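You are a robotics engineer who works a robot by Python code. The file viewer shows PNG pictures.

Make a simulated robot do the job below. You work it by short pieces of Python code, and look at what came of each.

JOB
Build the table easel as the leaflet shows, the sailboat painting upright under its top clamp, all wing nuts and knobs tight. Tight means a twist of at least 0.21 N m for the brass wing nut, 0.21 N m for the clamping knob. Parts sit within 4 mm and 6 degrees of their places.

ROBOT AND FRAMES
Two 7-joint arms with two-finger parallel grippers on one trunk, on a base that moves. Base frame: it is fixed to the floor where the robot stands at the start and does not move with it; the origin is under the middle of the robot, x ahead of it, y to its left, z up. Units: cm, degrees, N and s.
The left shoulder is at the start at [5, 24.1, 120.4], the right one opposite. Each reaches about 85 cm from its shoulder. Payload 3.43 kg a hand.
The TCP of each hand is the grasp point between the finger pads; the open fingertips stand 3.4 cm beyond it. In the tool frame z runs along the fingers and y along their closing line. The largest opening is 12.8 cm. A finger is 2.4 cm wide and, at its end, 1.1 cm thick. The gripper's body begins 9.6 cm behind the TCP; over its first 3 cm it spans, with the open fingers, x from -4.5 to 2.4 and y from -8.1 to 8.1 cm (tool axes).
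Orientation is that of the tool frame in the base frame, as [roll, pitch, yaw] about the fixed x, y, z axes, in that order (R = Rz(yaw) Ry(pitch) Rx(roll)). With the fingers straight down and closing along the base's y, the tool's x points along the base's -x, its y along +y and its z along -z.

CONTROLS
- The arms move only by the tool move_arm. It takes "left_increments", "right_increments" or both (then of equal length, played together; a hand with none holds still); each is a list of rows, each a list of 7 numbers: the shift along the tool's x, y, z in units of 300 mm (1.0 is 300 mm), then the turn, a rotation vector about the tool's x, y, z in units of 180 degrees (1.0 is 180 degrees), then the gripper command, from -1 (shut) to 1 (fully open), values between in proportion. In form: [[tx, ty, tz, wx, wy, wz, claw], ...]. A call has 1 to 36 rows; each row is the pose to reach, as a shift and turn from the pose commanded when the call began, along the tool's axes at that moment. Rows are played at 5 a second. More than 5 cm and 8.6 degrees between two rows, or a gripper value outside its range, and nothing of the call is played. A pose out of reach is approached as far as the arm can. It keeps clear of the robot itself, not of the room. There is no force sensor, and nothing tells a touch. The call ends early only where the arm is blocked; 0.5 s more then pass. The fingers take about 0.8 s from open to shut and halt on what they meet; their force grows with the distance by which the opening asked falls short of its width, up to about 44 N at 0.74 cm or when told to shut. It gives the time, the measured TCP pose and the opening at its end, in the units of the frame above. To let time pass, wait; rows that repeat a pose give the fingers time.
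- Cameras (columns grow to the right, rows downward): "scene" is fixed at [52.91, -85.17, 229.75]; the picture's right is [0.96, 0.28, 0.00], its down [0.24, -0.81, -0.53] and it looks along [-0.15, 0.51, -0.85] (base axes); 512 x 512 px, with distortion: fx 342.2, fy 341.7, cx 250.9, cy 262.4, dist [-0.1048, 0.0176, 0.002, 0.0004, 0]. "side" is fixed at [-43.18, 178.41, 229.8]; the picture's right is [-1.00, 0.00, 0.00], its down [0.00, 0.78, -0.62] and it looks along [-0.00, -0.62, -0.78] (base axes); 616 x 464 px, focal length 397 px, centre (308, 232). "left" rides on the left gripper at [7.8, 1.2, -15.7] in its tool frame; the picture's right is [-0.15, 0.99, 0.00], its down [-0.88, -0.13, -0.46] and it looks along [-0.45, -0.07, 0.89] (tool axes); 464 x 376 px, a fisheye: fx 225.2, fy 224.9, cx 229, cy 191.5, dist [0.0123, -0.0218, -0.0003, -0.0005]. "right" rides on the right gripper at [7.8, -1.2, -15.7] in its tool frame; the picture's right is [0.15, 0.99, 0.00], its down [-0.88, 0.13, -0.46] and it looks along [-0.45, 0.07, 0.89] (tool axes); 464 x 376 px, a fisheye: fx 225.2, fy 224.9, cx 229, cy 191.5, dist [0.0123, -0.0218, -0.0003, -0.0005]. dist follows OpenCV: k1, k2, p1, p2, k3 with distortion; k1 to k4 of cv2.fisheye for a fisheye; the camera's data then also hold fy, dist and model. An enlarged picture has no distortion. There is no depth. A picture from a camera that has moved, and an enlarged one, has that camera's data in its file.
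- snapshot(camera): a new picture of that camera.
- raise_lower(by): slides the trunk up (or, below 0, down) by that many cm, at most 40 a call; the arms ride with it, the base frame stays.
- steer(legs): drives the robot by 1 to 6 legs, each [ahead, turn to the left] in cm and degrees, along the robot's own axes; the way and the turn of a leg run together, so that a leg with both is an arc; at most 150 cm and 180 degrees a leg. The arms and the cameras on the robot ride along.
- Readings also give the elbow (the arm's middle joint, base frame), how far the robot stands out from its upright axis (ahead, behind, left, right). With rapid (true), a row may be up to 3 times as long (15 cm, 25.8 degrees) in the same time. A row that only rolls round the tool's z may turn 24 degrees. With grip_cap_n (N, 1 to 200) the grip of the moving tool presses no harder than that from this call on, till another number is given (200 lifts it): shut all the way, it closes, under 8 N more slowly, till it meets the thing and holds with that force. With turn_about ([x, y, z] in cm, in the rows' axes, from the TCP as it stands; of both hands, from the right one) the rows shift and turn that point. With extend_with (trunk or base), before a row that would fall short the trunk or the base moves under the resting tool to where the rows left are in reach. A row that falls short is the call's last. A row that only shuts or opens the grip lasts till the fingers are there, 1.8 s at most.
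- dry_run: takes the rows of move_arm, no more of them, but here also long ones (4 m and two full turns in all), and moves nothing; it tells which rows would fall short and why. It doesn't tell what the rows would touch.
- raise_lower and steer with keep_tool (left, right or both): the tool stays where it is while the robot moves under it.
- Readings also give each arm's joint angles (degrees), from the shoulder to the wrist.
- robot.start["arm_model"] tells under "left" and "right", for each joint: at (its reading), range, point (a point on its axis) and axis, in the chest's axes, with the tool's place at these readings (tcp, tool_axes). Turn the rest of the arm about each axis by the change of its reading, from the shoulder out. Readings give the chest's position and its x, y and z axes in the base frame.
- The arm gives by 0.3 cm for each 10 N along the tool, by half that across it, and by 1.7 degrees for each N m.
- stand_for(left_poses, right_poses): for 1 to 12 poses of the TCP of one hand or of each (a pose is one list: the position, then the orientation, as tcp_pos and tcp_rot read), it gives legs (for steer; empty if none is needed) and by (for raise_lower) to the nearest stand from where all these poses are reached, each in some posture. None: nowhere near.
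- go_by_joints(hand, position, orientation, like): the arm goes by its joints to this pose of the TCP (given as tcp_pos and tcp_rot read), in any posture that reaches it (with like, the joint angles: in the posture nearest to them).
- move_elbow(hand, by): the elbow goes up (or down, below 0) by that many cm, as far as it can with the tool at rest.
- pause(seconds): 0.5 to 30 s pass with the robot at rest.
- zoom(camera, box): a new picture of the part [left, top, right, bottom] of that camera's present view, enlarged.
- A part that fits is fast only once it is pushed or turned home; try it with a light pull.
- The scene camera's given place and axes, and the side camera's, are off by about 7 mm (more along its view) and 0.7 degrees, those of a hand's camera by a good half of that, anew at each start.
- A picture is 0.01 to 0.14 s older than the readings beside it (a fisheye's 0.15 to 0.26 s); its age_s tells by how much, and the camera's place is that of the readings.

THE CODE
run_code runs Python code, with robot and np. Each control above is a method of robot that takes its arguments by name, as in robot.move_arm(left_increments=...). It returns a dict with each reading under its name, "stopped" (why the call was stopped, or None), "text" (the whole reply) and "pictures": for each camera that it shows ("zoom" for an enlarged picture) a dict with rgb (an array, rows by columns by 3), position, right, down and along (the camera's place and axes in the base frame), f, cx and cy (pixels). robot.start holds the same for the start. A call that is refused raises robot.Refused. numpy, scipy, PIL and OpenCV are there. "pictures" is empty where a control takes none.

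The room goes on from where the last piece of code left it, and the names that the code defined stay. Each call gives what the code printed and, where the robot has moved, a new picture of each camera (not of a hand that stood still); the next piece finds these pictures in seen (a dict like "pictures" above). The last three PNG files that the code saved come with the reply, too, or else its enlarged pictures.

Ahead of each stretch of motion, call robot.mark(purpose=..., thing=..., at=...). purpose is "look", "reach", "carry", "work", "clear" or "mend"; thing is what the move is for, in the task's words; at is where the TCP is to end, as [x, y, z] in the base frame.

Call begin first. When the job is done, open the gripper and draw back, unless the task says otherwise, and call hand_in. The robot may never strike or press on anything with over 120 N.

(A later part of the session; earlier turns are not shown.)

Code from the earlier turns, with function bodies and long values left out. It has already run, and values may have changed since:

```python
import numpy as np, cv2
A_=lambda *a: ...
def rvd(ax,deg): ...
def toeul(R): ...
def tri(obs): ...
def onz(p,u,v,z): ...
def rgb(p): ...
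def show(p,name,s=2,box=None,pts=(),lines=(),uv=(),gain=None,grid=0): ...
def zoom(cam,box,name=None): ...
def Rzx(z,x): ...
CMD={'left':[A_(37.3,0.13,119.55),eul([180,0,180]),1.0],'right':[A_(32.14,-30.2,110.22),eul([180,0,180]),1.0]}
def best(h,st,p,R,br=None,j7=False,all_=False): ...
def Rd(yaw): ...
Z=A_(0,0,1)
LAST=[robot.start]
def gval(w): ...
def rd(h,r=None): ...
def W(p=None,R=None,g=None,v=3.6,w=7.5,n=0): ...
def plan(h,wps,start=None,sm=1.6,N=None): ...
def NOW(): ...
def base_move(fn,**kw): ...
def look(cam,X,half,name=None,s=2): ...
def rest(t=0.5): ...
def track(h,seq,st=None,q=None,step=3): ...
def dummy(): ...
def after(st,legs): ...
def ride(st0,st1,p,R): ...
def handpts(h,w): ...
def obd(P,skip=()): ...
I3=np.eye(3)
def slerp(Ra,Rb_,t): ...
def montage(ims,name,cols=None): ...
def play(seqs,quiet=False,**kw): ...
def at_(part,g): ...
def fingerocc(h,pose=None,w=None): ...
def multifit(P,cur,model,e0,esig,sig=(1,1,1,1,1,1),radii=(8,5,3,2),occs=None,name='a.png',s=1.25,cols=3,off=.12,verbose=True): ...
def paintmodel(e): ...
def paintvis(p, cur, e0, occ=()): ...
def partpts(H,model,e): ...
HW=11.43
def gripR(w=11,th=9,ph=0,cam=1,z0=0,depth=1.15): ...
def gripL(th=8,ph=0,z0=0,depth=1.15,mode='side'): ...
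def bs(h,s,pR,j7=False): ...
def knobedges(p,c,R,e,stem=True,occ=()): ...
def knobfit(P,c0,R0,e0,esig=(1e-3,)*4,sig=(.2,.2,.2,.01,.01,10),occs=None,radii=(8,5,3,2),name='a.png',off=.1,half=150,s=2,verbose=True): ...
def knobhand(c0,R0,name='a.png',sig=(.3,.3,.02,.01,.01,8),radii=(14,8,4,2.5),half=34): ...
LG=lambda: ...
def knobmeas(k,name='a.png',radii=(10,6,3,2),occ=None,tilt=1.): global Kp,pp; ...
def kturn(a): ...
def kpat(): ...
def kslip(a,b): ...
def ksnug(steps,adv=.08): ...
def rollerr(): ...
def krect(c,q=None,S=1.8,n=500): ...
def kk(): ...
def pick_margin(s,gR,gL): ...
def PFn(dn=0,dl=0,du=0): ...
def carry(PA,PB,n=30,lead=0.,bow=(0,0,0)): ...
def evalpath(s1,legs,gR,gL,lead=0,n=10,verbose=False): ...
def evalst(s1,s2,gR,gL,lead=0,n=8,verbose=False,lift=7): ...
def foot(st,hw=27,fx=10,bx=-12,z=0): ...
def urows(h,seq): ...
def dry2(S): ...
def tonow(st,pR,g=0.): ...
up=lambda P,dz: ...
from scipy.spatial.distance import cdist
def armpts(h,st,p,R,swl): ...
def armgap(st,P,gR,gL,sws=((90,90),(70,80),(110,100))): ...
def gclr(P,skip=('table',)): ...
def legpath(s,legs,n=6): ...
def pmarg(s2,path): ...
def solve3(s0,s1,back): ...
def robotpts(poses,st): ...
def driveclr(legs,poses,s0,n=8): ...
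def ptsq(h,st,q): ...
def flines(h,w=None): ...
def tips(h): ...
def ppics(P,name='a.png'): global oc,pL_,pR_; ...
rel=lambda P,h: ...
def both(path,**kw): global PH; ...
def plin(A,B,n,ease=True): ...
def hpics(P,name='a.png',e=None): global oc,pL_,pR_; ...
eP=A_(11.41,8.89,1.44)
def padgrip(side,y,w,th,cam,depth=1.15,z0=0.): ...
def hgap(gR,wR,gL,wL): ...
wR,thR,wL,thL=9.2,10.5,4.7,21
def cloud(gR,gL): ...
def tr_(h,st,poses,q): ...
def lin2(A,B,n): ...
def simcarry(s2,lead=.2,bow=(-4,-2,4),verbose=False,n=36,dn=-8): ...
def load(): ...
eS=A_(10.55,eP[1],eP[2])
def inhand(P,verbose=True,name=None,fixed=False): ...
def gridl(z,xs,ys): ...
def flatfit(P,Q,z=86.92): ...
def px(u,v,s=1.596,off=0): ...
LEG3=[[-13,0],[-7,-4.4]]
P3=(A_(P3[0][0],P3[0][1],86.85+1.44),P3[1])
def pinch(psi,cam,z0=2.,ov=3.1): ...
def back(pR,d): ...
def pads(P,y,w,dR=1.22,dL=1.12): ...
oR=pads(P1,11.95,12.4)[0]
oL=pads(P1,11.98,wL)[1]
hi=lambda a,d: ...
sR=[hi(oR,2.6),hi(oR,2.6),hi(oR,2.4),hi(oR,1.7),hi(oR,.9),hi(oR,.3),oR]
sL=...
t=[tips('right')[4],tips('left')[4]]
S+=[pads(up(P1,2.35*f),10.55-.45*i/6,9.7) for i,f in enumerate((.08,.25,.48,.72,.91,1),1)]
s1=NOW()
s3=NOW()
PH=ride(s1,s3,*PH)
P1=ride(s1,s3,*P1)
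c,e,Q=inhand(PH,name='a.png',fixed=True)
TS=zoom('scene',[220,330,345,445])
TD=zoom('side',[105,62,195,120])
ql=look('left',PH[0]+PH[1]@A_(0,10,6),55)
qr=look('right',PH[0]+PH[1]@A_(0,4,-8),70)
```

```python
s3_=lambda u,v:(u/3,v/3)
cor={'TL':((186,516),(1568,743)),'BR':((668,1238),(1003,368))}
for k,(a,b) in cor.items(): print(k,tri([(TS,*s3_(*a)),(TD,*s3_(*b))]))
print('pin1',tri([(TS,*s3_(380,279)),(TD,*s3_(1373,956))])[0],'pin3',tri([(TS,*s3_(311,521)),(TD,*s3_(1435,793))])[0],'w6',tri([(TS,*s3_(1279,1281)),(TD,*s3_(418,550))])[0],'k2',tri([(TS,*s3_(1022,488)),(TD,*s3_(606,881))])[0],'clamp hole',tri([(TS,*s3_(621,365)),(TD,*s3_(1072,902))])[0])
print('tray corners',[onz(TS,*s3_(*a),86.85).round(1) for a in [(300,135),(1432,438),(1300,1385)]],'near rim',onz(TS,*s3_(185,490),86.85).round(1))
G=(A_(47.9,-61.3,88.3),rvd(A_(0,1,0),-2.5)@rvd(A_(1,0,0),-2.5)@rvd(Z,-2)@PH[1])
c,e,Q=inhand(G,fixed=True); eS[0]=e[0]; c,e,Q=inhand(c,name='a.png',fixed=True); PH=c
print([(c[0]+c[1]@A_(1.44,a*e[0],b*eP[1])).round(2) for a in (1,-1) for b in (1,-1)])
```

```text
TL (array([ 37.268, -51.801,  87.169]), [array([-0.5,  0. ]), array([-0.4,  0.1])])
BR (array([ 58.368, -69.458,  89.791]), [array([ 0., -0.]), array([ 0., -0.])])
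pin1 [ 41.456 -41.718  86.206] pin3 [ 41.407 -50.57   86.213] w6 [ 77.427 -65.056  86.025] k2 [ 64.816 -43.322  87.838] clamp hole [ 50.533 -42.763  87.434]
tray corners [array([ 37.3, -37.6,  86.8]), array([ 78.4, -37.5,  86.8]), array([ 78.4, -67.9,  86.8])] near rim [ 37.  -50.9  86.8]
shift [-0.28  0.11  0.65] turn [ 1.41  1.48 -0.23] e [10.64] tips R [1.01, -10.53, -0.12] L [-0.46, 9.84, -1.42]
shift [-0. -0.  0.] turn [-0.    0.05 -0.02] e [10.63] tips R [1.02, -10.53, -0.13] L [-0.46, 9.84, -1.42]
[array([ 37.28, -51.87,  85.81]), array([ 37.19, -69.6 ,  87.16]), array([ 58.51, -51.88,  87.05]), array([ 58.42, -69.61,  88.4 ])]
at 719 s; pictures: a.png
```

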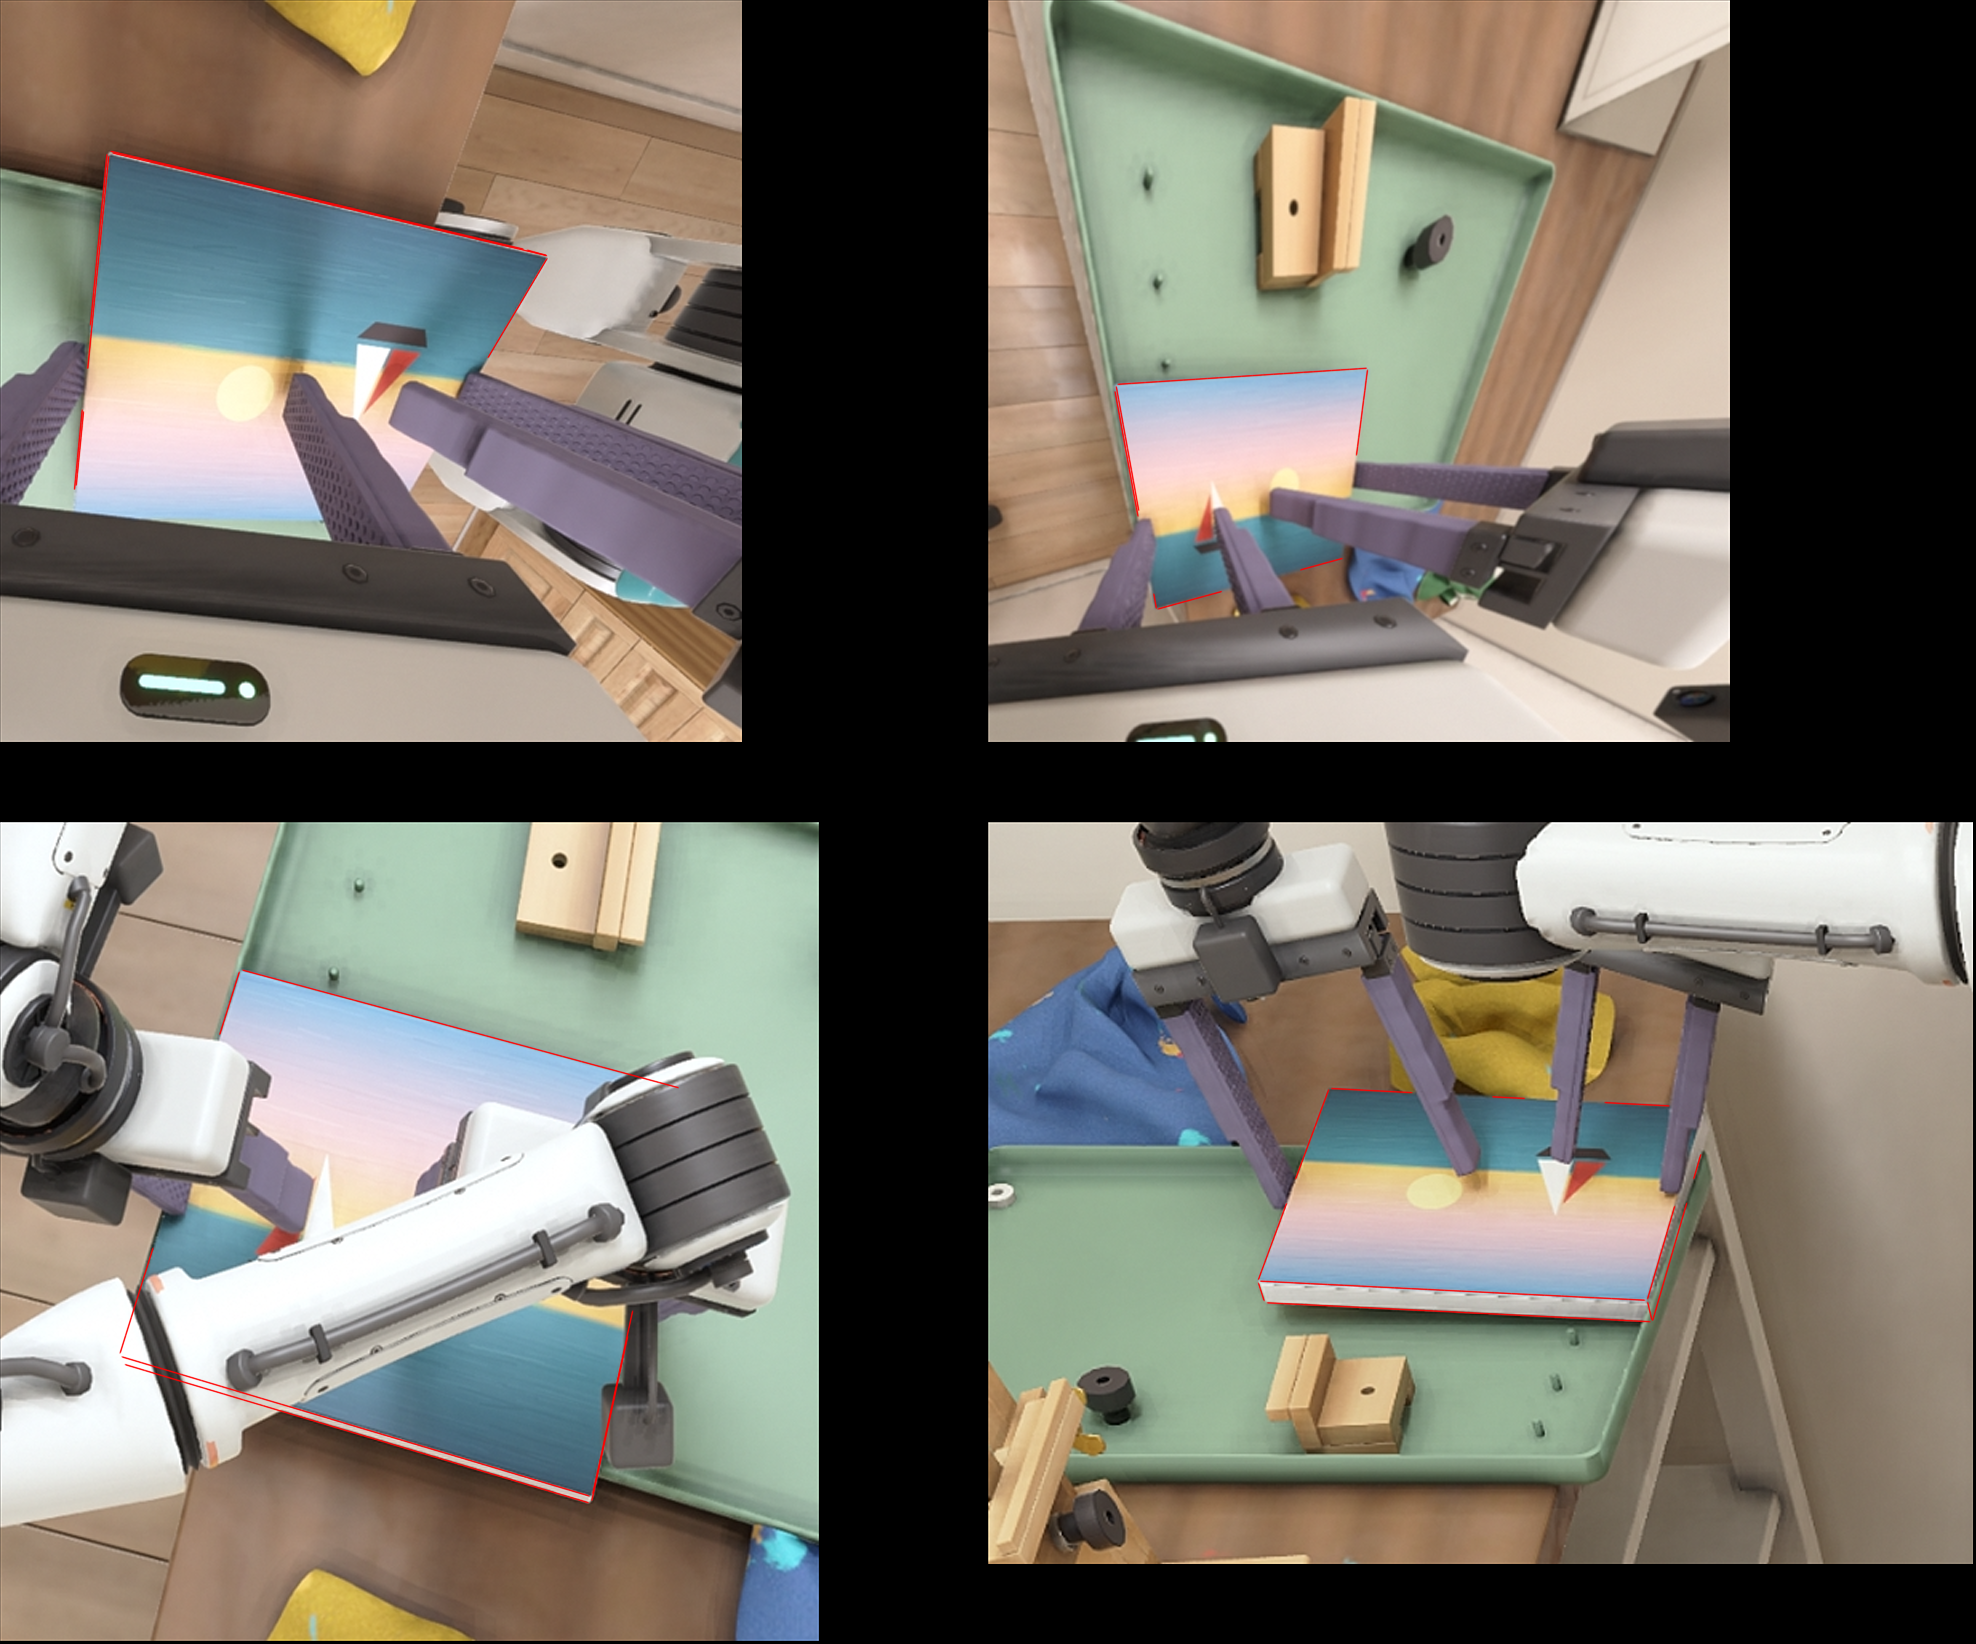

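```python
def padpose(side,X,w,yaw=-.2):
    ey=rvd(Z,yaw)@A_(-1,0,0); ex=A_(0,0,-1); F=np.stack([ex,ey,np.cross(ex,ey)],1)
    g=padgrip(side,0,w,thL if side>0 else thR,side,depth=0); return (*at_((A_(X),F),g),gval(w))
def tipw(h,cmd=False):
    p,R=CMD[h][:2] if cmd else rd(h); w=(CMD[h][2]+1)*6.4 if cmd else LAST[0][h+'_gripper_width']; return p+R@A_(0,-w/2,3.4)
print(tipw('left'),tipw('left',1),tipw('right'),tipw('right',1),toeul(CMD['right'][1]))
TR=tipw('right',1); yR=np.degrees(np.arctan2(CMD['right'][1][0,0],-CMD['right'][1][1,0])); print(yR)
y0=-60.85
sL=[padpose(1,(37.2,-61.7,88.65),wL,2),padpose(1,(36.55,-61.1,88.5),wL,.5),padpose(1,(36.5,y0,87.8),wL),padpose(1,(36.5,y0,87.15),wL),padpose(1,(36.5,y0,87.1),wL)]
print(dry2({'left':sL})); robot.mark(purpose='mend',thing='sailboat painting',at=[float(v) for v in sL[-1][0]])
r=play({'left':sL},quiet=True); rest(); print(tipw('left'),tipw('right'))
c,e,Q=inhand(PH,fixed=True); print([(c[0]+c[1]@A_(1.44,a*e[0],b*eP[1])).round(2) for a in (1,-1) for b in (1,-1)])
montage([show(look('left',tipw('left'),50),None,2),show(look('side',tipw('left'),10),None,1.6)],'a.png')
```

```text
[ 37.909 -62.007  88.532] [ 37.953 -62.003  88.507] [ 58.334 -60.843  88.152] [ 58.265 -60.82   88.134] [170.2   0.1 -87.1]
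2.9
every row is in reach
[ 36.578 -61.014  87.067] [ 58.25  -60.837  88.14 ]
shift [0.09 0.06 0.02] turn [ 0.2  -0.67  1.28] e [10.61] tips R [0.69, -10.53, -0.12] L [1.0, 11.17, -0.4]
[array([ 37.22, -51.78,  86.05]), array([ 37.08, -69.52,  87.19]), array([ 58.43, -51.9 ,  86.82]), array([ 58.29, -69.64,  87.96])]
at 721 s; pictures: scene, left, side, a.png
```

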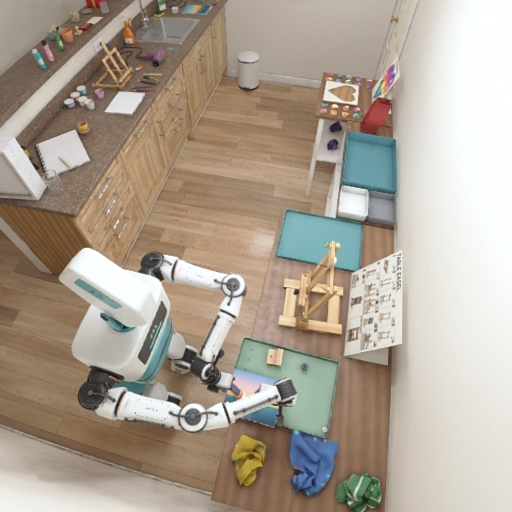

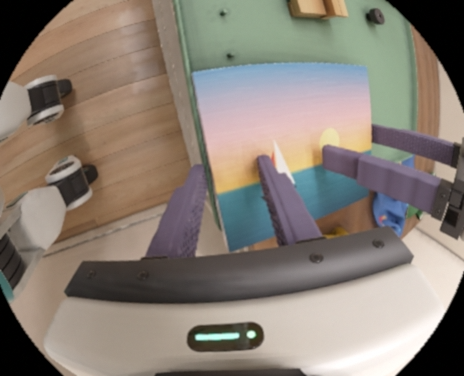

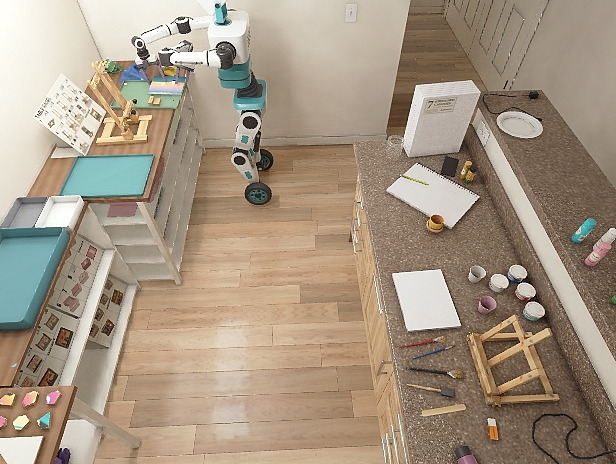

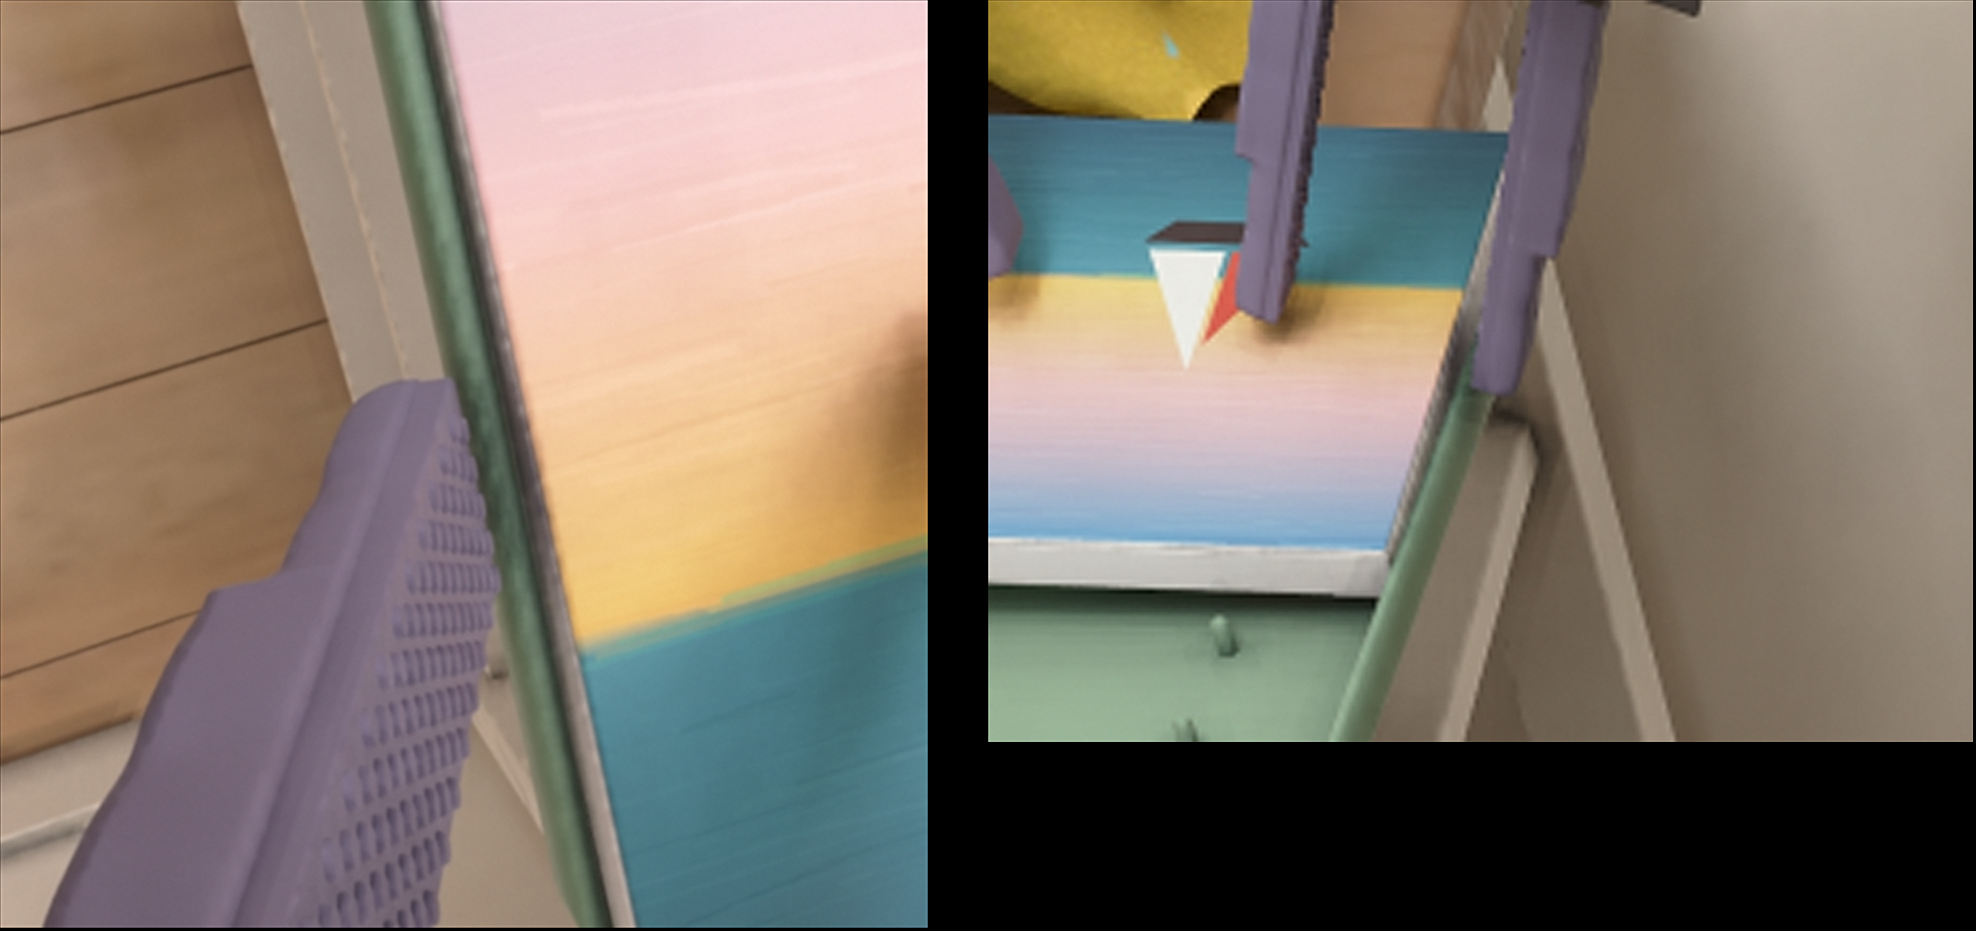

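```python
wq=9.7
Lp=[(37.1,87.17),(37.6,87.25),(37.95,87.45),(38.1,87.9),(38.2,88.4),(38.3,88.85),(38.35,89.05)]
Rp=[(0,1.9),(0,.8),(0,-.2),(.15,-.2),(.4,-.2),(.7,-.2),(.8,-.2)]
sL=[padpose(1,(x,y0+.1,z),wL) for x,z in Lp]; sR=[padpose(-1,TR+[-.08,0,dz],wq,yw) for dz,yw in Rp]
robot.mark(purpose='mend',thing='sailboat painting',at=[float(v) for v in sL[-1][0]])
r=play({'left':sL,'right':sR},quiet=True); rest(.5) ; print(tipw('left'),tipw('right'))
def corners(c,e): return A_([(c[0]+c[1]@A_(1.44,a*e[0],b*eP[1])).round(2) for a in (1,-1) for b in (1,-1)])
G=(A_(48.2,-60.75,89.6),rvd(A_(0,1,0),2.5)@c[1]); eS[0]=10.15
c,e,Q=inhand(G,fixed=True); eS[0]=e[0]; c,e,Q=inhand(c,name='a.png',fixed=True); PH=c; print(corners(c,e))
```

```text
[ 38.328 -60.904  88.967] [ 58.162 -60.85   89.095]
shift [ 0.38  0.32 -0.19] turn [-0.39 -1.09 -0.33] e [10.5] tips R [0.12, -10.28, 0.1] L [0.29, 9.55, 0.09]
shift [0.07 0.28 0.01] turn [-0.03 -0.38  0.07] e [10.72] tips R [0.04, -10.57, 0.08] L [0.23, 9.27, 0.08]
[[ 36.86 -52.15  87.42]
 [ 36.89 -69.92  88.11]
 [ 58.29 -52.11  87.35]
 [ 58.33 -69.87  88.04]]
at 723 s; pictures: scene, right, left, side, a.png
```

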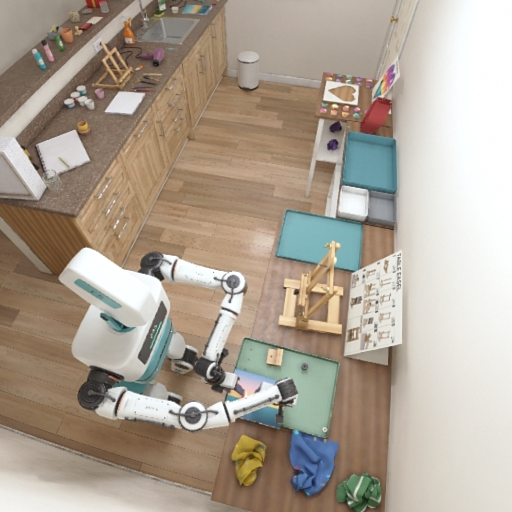

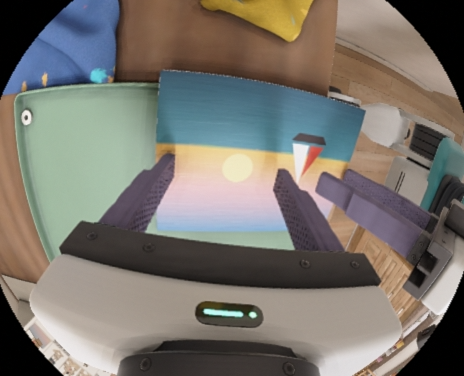

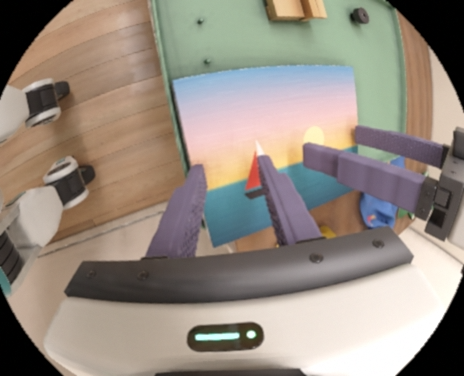

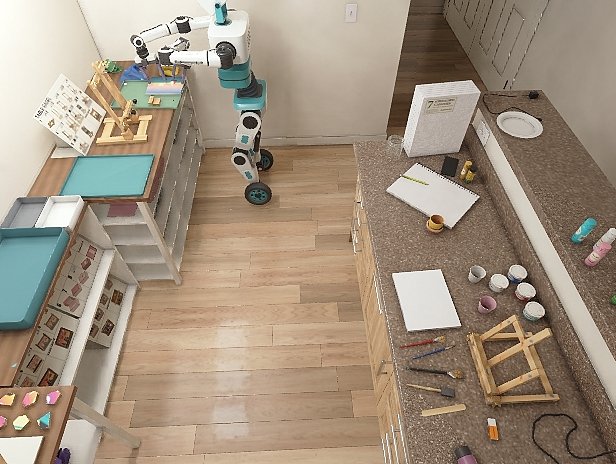

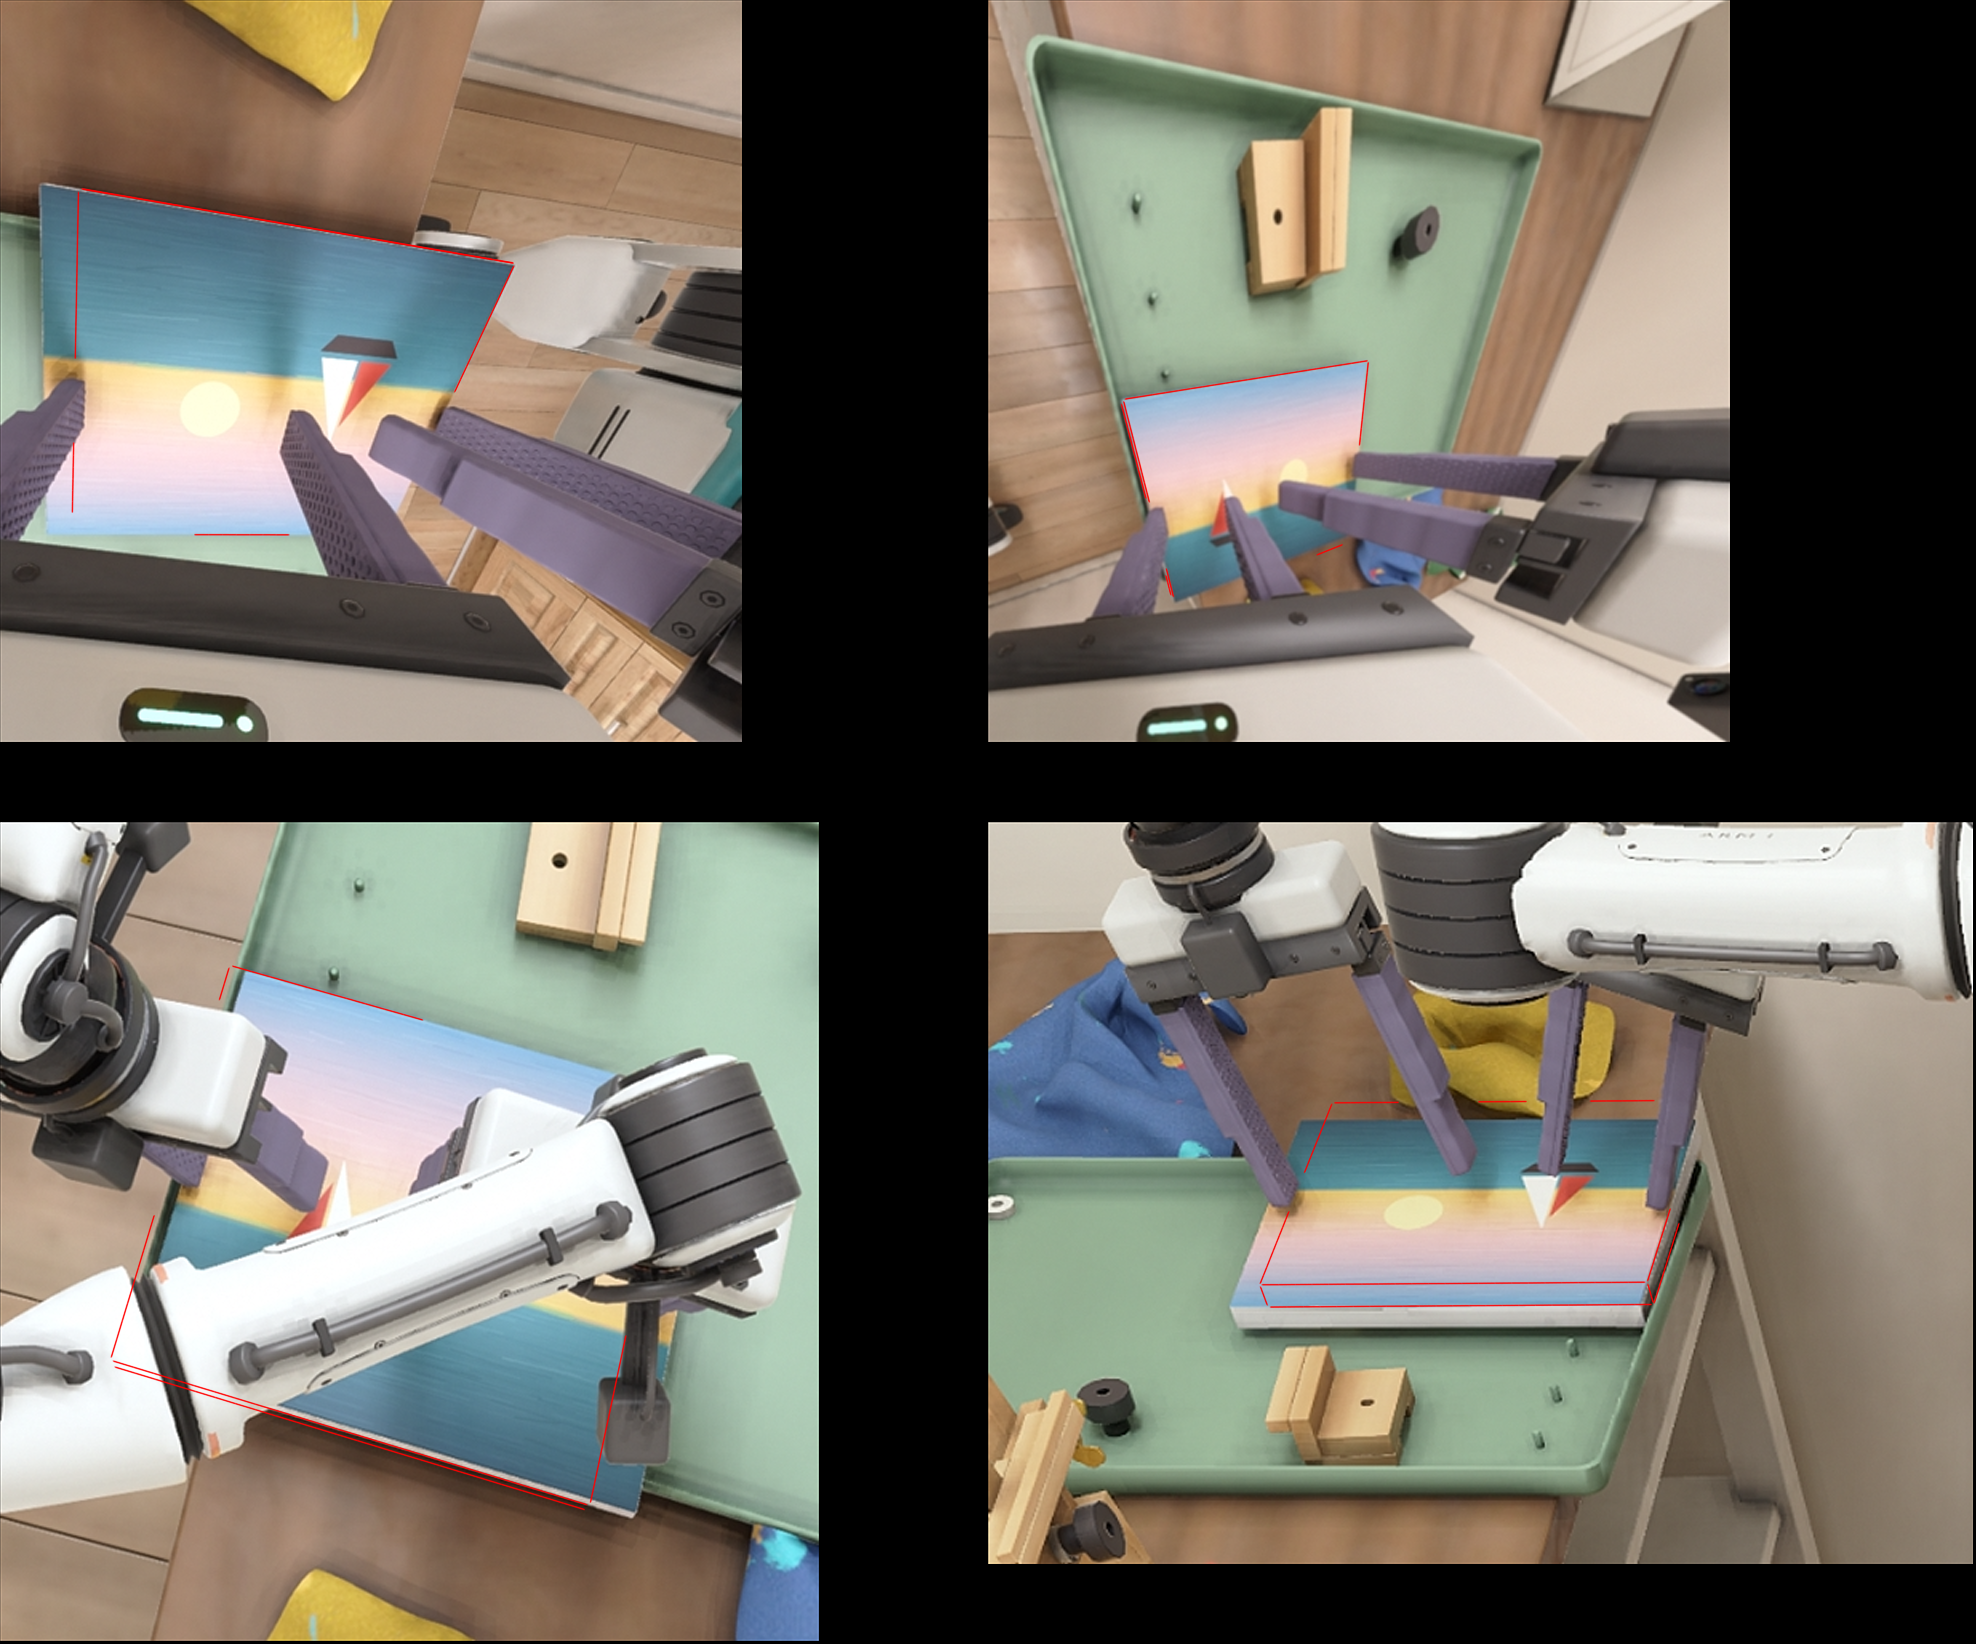

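```python
def pfit(G,cams=('scene','side','right','left'),name='a.png',radii=(14,8,4,2),it=2,extra=()):
    Q=[{'right':lambda:look('right',G[0],135),'left':lambda:look('left',G[0]+G[1][:,1]*3,150),'scene':lambda:look('scene',G[0],40),'side':lambda:look('side',G[0],30)}[k]() for k in cams]
    oc=[fingerocc('right'),fingerocc('left')]+list(extra); c=G
    for i in range(it):
        c,_=multifit(Q,c,lambda e:paintmodel(eP),[0.],[.1],sig=(.6,.6,.6,2,2,2),occs=[oc]*len(Q),radii=radii,name=name if i==it-1 else None,off=.02,s=1.6,cols=2,verbose=False)
    return c
G=(A_(49.0,-60.9,87.7),rvd(A_(1,0,0),-4.6)@P3[1]@I3); G=(G[0],rvd(A_(1,0,0),-4.6)@rvd(Z,-3)@P3[1])
PH=pfit(G); print(PH[0],corners(PH,eP))
```

```text
[ 48.924 -60.655  88.127] [[ 37.48 -51.89  86.23]
 [ 37.54 -69.65  87.15]
 [ 60.3  -51.81  86.23]
 [ 60.36 -69.57  87.15]]
at 723 s; pictures: a.png
```

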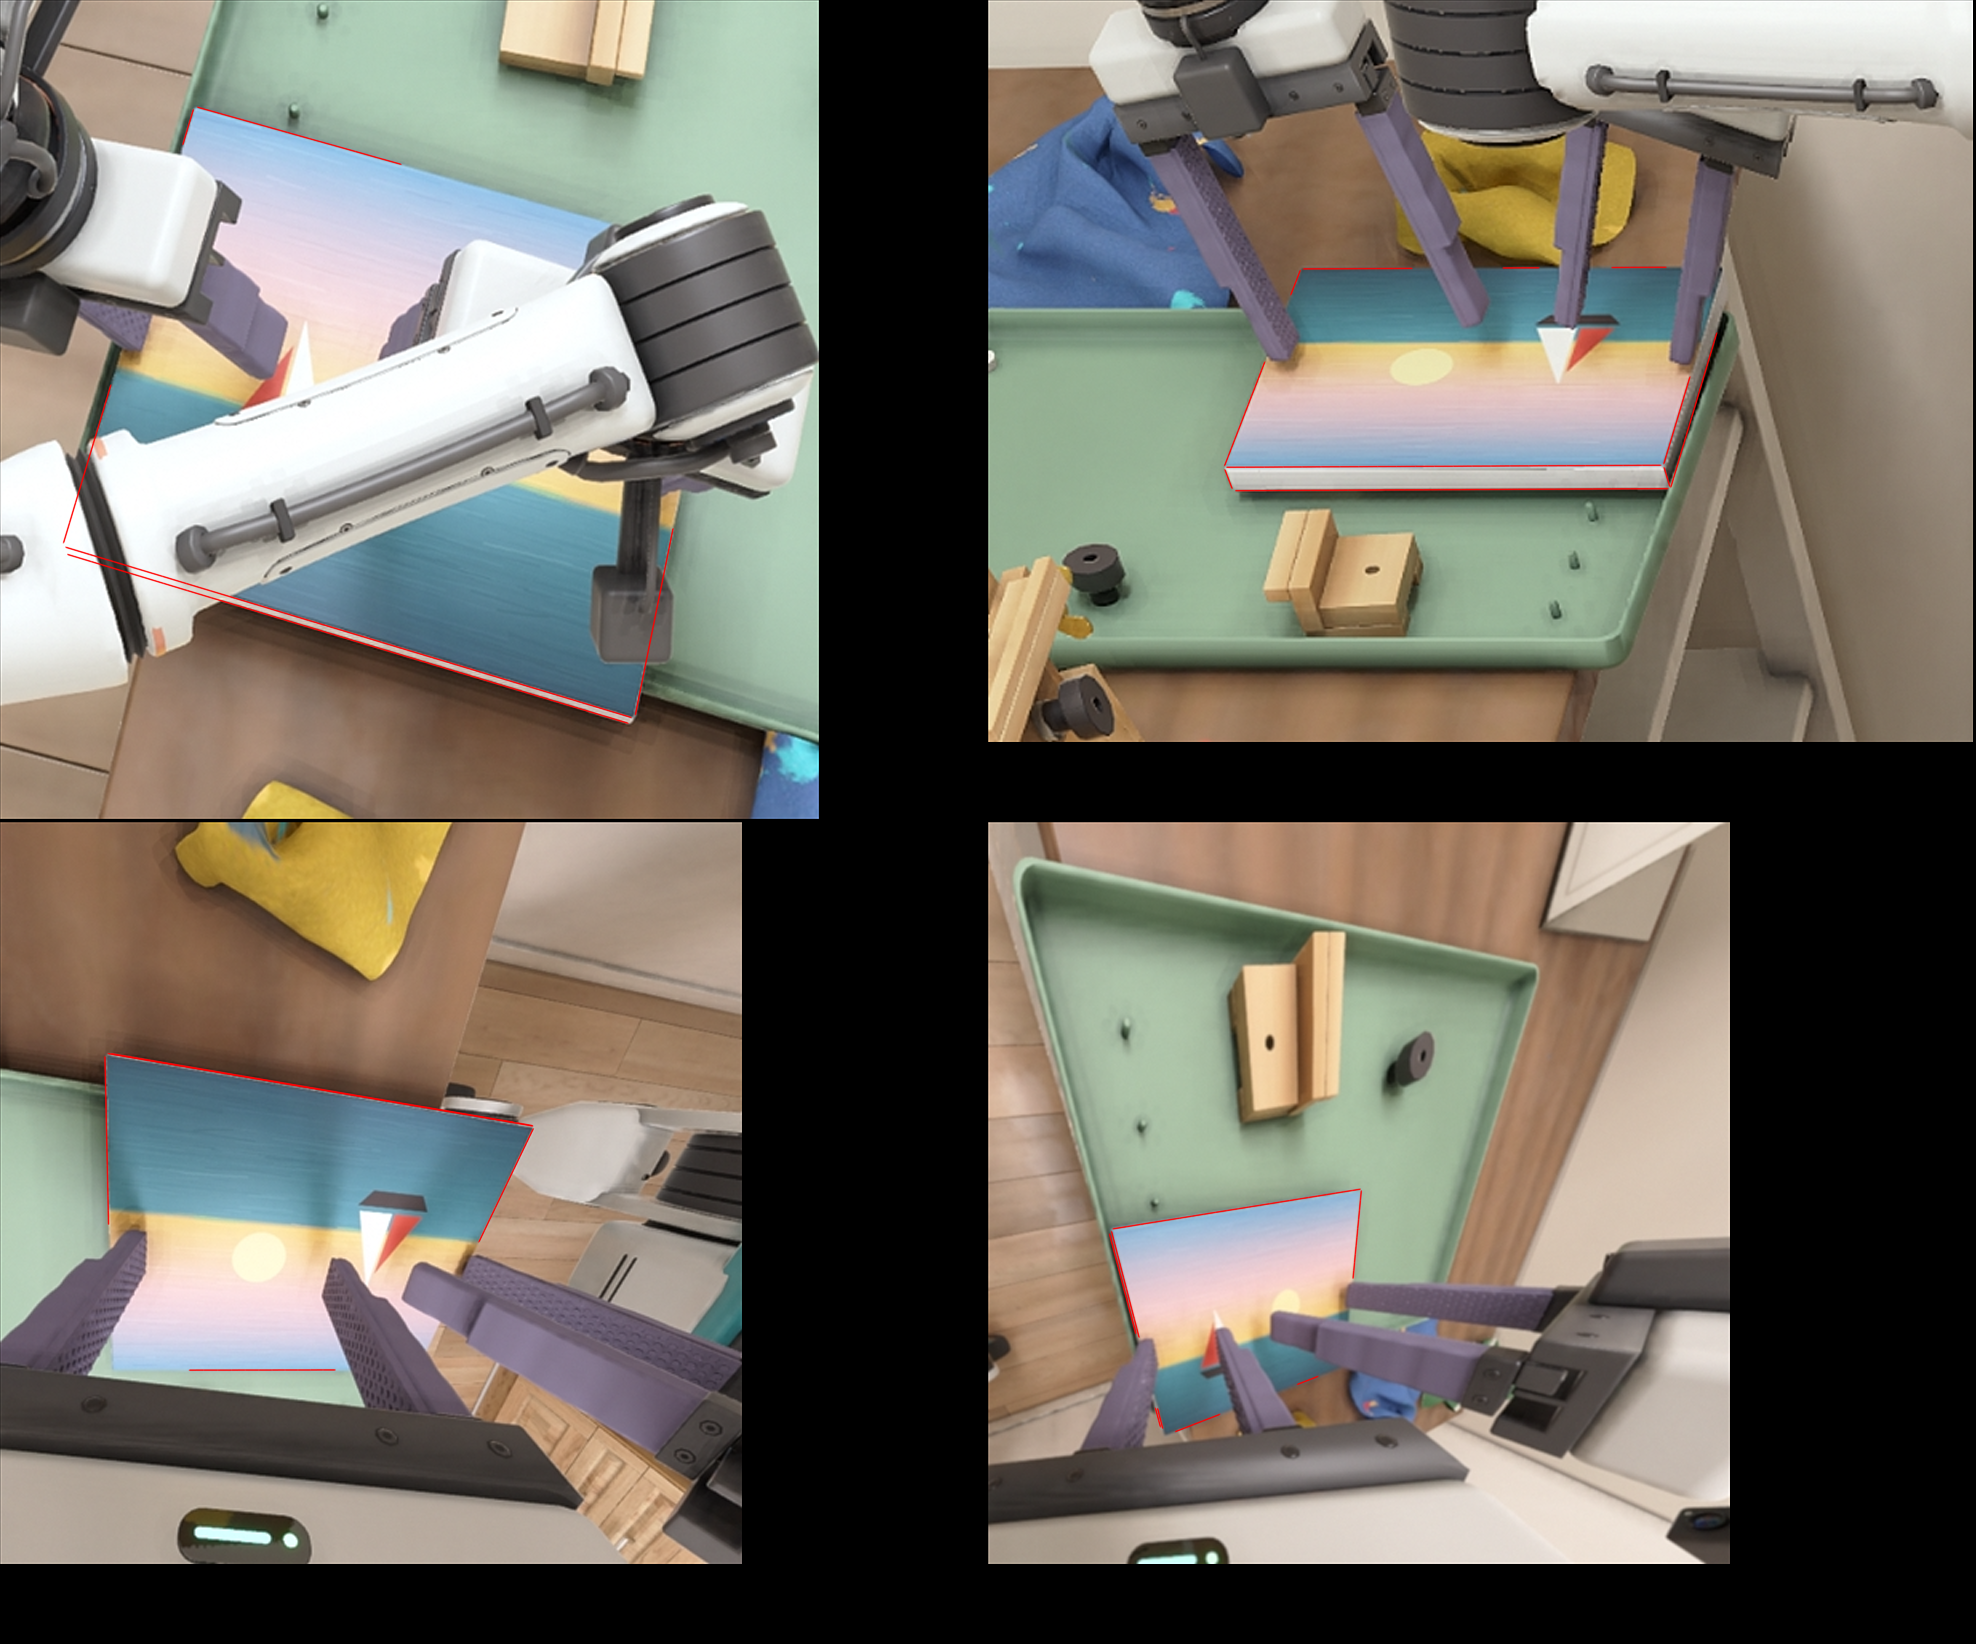

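```python
s3=NOW(); Pcur=PH
R4=rvd(A_(1,0,0),-1.5)@PH[1]; P4=(A_(48.92,-64.2,88.22),R4); print(corners(P4,eP))
def pinch2(psi,cam,ov=3.7,z0=-6.6):
    t=np.radians(psi); z=A_(0,-np.cos(t),-np.sin(t)); x=cam*A_(0,-np.sin(t),np.cos(t))
    return A_(.72,HW-ov,z0)-3.4*z,Rzx(z,x)
for psi in (5,15,25):
  for cam in (1,-1):
    g=pinch2(psi,cam); res=[]
    for d in (-6,-10,-14,-18,-22):
        for t in (-30,-20,-10,0,10):
            s=after(s3,[[d,t]]); bb=[best('left',s,*pR,br=[0,2],j7=True) for pR in (at_(P4,g),back(at_(P4,g),7),at_(up(P4,8),g))]
            if all(bb): res.append((round(float(min(b[0] for b in bb))),d,t,bb[0][3].astype(int).tolist()))
    res.sort(key=lambda r:-r[0]); print(psi,cam,res[:3])
g=pinch2(15,1)
for y in (-18,-24,-30,-36,-42):
    for x in (2,8,14):
        o=[]
        for h in (-15,0,15,30,45):
            bb=[best('left',(x,y,h,120.8),*at_(P,g),br=[0,2],j7=True) for P in (PFn(),PFn(-10,0,1.2))]
            o.append(round(float(min(b[0] for b in bb))) if all(bb) else None)
        print(x,y,o)
print(best('left',(12,-26,10,120.8),*at_(PFn(),g),br=[0,2],j7=True))
pR=at_(PFn(),g); print({k:obd(X@pR[1].T+pR[0],skip=('upL',)) for k,X in handpts('left',2.6).items()})
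```

```text
[[ 37.48 -55.49  86.09]
 [ 37.54 -73.21  87.48]
 [ 60.3  -55.41  86.09]
 [ 60.36 -73.14  87.47]]
5 1 [(14, -22, -30, [53, 8, -98, 63, -30, -89, 31]), (10, -18, -20, [49, 0, -96, 63, -38, -86, 26]), (9, -14, -20, [48, 2, -99, 70, -38, -94, 25])]
5 -1 [(14, -22, -30, [53, 8, -98, 63, -30, -89, -149]), (10, -18, -20, [49, 0, -96, 63, -38, -86, -154]), (9, -14, -20, [48, 2, -99, 70, -38, -94, -155])]
15 1 [(19, -22, -30, [57, 15, -106, 72, -31, -85, 36]), (18, -18, -20, [53, 8, -103, 72, -39, -81, 31]), (17, -22, -20, [53, 7, -99, 63, -39, -74, 33])]
15 -1 [(19, -22, -30, [57, 15, -106, 72, -31, -85, -144]), (18, -18, -20, [53, 8, -103, 72, -39, -81, -149]), (17, -22, -20, [53, 7, -99, 63, -39, -74, -147])]
25 1 [(25, -18, -20, [57, 15, -110, 77, -42, -75, 37]), (25, -22, -30, [61, 21, -114, 77, -35, -79, 42]), (23, -22, -20, [57, 13, -106, 69, -43, -67, 40])]
25 -1 [(25, -18, -20, [57, 15, -110, 77, -42, -75, -143]), (25, -22, -30, [61, 21, -114, 77, -35, -79, -138]), (23, -22, -20, [57, 13, -106, 69, -43, -67, -140])]
2 -18 [29, 32, 27, None, None]
8 -18 [19, 30, 32, 16, None]
14 -18 [8, 17, 30, 26, 5]
2 -24 [31, 32, 25, None, None]
8 -24 [26, 30, 32, 16, None]
14 -24 [16, 23, 30, 28, 1]
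2 -30 [25, 24, None, None, None]
8 -30 [27, 29, 25, None, None]
14 -30 [24, 29, 29, 22, None]
2 -36 [19, 16, None, None, None]
8 -36 [20, 22, 16, None, None]
14 -36 [16, 22, 22, 13, None]
2 -42 [8, None, None, None, None]
8 -42 [14, 13, None, None, None]
14 -42 [13, 15, 14, None, None]
(np.float64(32.3), np.float64(60.0), np.int64(0), array([ 46.,  45., -41.,  81., 132., -80., 115.]))
{'fing': (np.float64(1.1844625711420254), 'ledgeM'), 'body': (np.float64(10.327232582939306), 'raillo'), 'cam': (np.float64(11.275120933316506), 'railhi')}
at 723 s; pictures: none, as the robot has not moved
```

```python
P4=(P4[0]+[0,-.4,0],P4[1]); gP=pinch2(22,1,ov=3.6,z0=-7.2)
for d in (-10,-14,-18,-22):
    o=[]
    for t in (-20,-15,-10,-5,0):
        s=after(s3,[[d,t]]); bb=[best('left',s,*pR,br=[0,2],j7=True) for pR in (at_(P4,gP),back(at_(P4,gP),6.5),at_(up(P4,8),gP))]
        o.append([round(float(b[0])) for b in bb] if all(bb) else None)
    print(d,o)
s4=after(s3,[[-16,-10]]); print(s4,best('left',s4,*at_(P4,gP),br=[0,2],j7=True))
pre=back(at_(P4,gP),6.5); print(pre[0],ride(s4,s3,*pre)[0],toeul(pre[1]))
print(CMD['right'][0],toeul(CMD['right'][1]),toeul(Rd(90)),toeul(Rd(-90)),LAST[0]['right_joint angles'],LAST[0]['left_joint angles'])
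```

```text
-10 [[20, 14, 23], [18, 18, 22], [15, 16, 20], [12, 13, 16], [8, 11, 12]]
-14 [[21, 18, 27], [18, 19, 23], [14, 18, 20], [11, 14, 16], [8, 12, 12]]
-18 [[21, 23, 27], [18, 20, 23], [14, 18, 19], [9, 15, 15], [5, 12, 11]]
-22 [[20, 23, 26], [16, 20, 22], [11, 17, 17], [6, 14, 13], [1, 11, 9]]
(np.float64(-19.140774157432556), np.float64(-54.835312483259244), -9.0, 120.74) (np.float64(14.0), np.float64(80.0), np.int64(0), array([  53.,    4., -106.,   70.,  -45.,  -70.,   33.]))
[ 31.923 -68.195  87.778] [ 49.408 -60.24   87.778] [88.336  4.147 68.136]
[ 54.036 -60.806  93.161] [169.5   0.  -90.2] [-180.    0.  -90.] [180.   0.  90.] [86.2, -1.1, -91.8, 34.0, 95.6, -94.3, -53.7] [92.6, 3.1, -102.8, 101.3, 68.7, -80.4, 11.0]
at 723 s; pictures: none, as the robot has not moved
```

```python
RR=Rd(90.2); gq=CMD['right'][2]
sL=plan('left',[W(A_(33,-58,95.2),CMD['left'][1],gval(3.4),v=2.5)])
sR=plan('right',[W(A_(53.2,-58,95),slerp(CMD['right'][1],RR,.3),gq,v=2.),W(A_(49.5,-50.6,94.3),RR,gq,v=2.5),W(A_(48.95,-50.05,92.8),RR,gq,v=1.5),W(A_(48.95,-50.1,89.5),RR,gq,v=1.3)])
print(len(sL),len(sR))
TL_=track('left',sL); TR_=track('right',sR)
for i in range(0,len(sR)):
    j=min(i,len(sL)-1); A,pA,RA=ptsq('right',s3,TR_[i,:7]); B,pB,RB=ptsq('left',s3,TL_[j,:7])
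    hr=np.vstack(list(handpts('right',9.7).values()))@RA.T+pA; hl=np.vstack(list(handpts('left',4).values()))@RB.T+pB
    print(i,sR[i][0].round(1),'axes %.1f hh %.1f ra-lh %.1f la-rh %.1f'%(cdist(A,B).min(),cdist(hr,hl).min(),cdist(A,hl).min()-5.5,cdist(B,hr).min()-5.5),TR_[i,:7].round(),TL_[j,:7].round())
print(dry2({'left':sL})); dummy()
```

```text
5 11
0 [ 53.9 -60.3  93.5] axes 15.7 hh 3.9 ra-lh 3.6 la-rh 8.1 [ 86.  -1. -92.  36.  95. -94. -52.] [  93.    4. -103.  103.   69.  -81.   12.]
1 [ 53.5 -59.   94.3] axes 16.9 hh 5.1 ra-lh 4.5 la-rh 9.0 [ 87.  -0. -92.  40.  95. -93. -49.] [  94.    5. -102.  107.   69.  -82.   15.]
2 [ 52.8 -57.3  94.8] axes 18.2 hh 6.3 ra-lh 5.5 la-rh 9.9 [ 88.  -0. -92.  44.  95. -92. -44.] [  94.    6. -102.  112.   70.  -84.   18.]
3 [ 51.8 -55.3  94.7] axes 18.7 hh 6.9 ra-lh 5.8 la-rh 10.2 [ 88.  -1. -92.  49.  94. -90. -40.] [  95.    6. -101.  116.   70.  -85.   21.]
4 [ 50.8 -53.2  94.5] axes 18.2 hh 6.2 ra-lh 5.2 la-rh 9.6 [ 88.  -1. -93.  53.  92. -88. -35.] [  95.    7. -101.  117.   70.  -86.   22.]
5 [ 49.8 -51.3  94.2] axes 17.0 hh 5.1 ra-lh 4.1 la-rh 8.7 [ 88.  -3. -93.  55.  91. -87. -31.] [  95.    7. -101.  117.   70.  -86.   22.]
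6 [ 49.2 -50.3  93.3] axes 16.1 hh 5.0 ra-lh 3.3 la-rh 8.4 [ 88.  -4. -94.  56.  90. -86. -29.] [  95.    7. -101.  117.   70.  -86.   22.]
7 [ 49.  -50.1  92.1] axes 15.6 hh 5.4 ra-lh 2.8 la-rh 8.4 [ 86.  -4. -94.  56.  89. -84. -29.] [  95.    7. -101.  117.   70.  -86.   22.]
8 [ 48.9 -50.1  90.9] axes 15.3 hh 6.0 ra-lh 2.3 la-rh 8.7 [ 85.  -4. -95.  56.  89. -83. -29.] [  95.    7. -101.  117.   70.  -86.   22.]
9 [ 48.9 -50.1  89.9] axes 15.1 hh 6.0 ra-lh 1.7 la-rh 9.0 [ 84.  -4. -96.  55.  88. -82. -29.] [  95.    7. -101.  117.   70.  -86.   22.]
10 [ 49.  -50.1  89.5] axes 15.0 hh 6.0 ra-lh 1.5 la-rh 9.1 [ 84.  -4. -96.  55.  88. -82. -29.] [  95.    7. -101.  117.   70.  -86.   22.]
every row is in reach
at 723 s; pictures: scene, side, a.png
```

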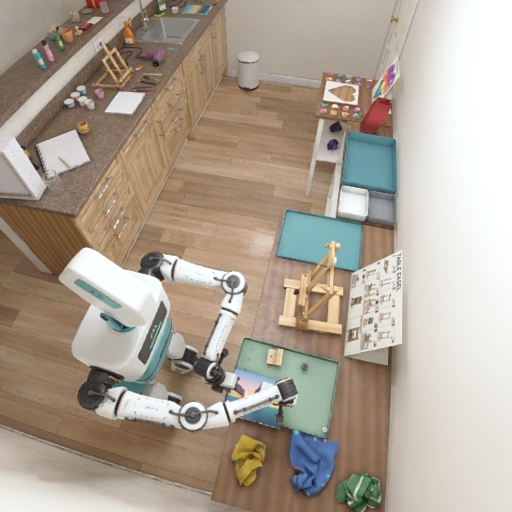

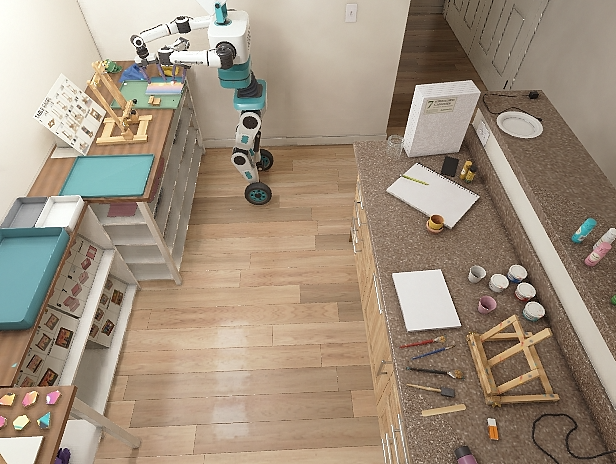

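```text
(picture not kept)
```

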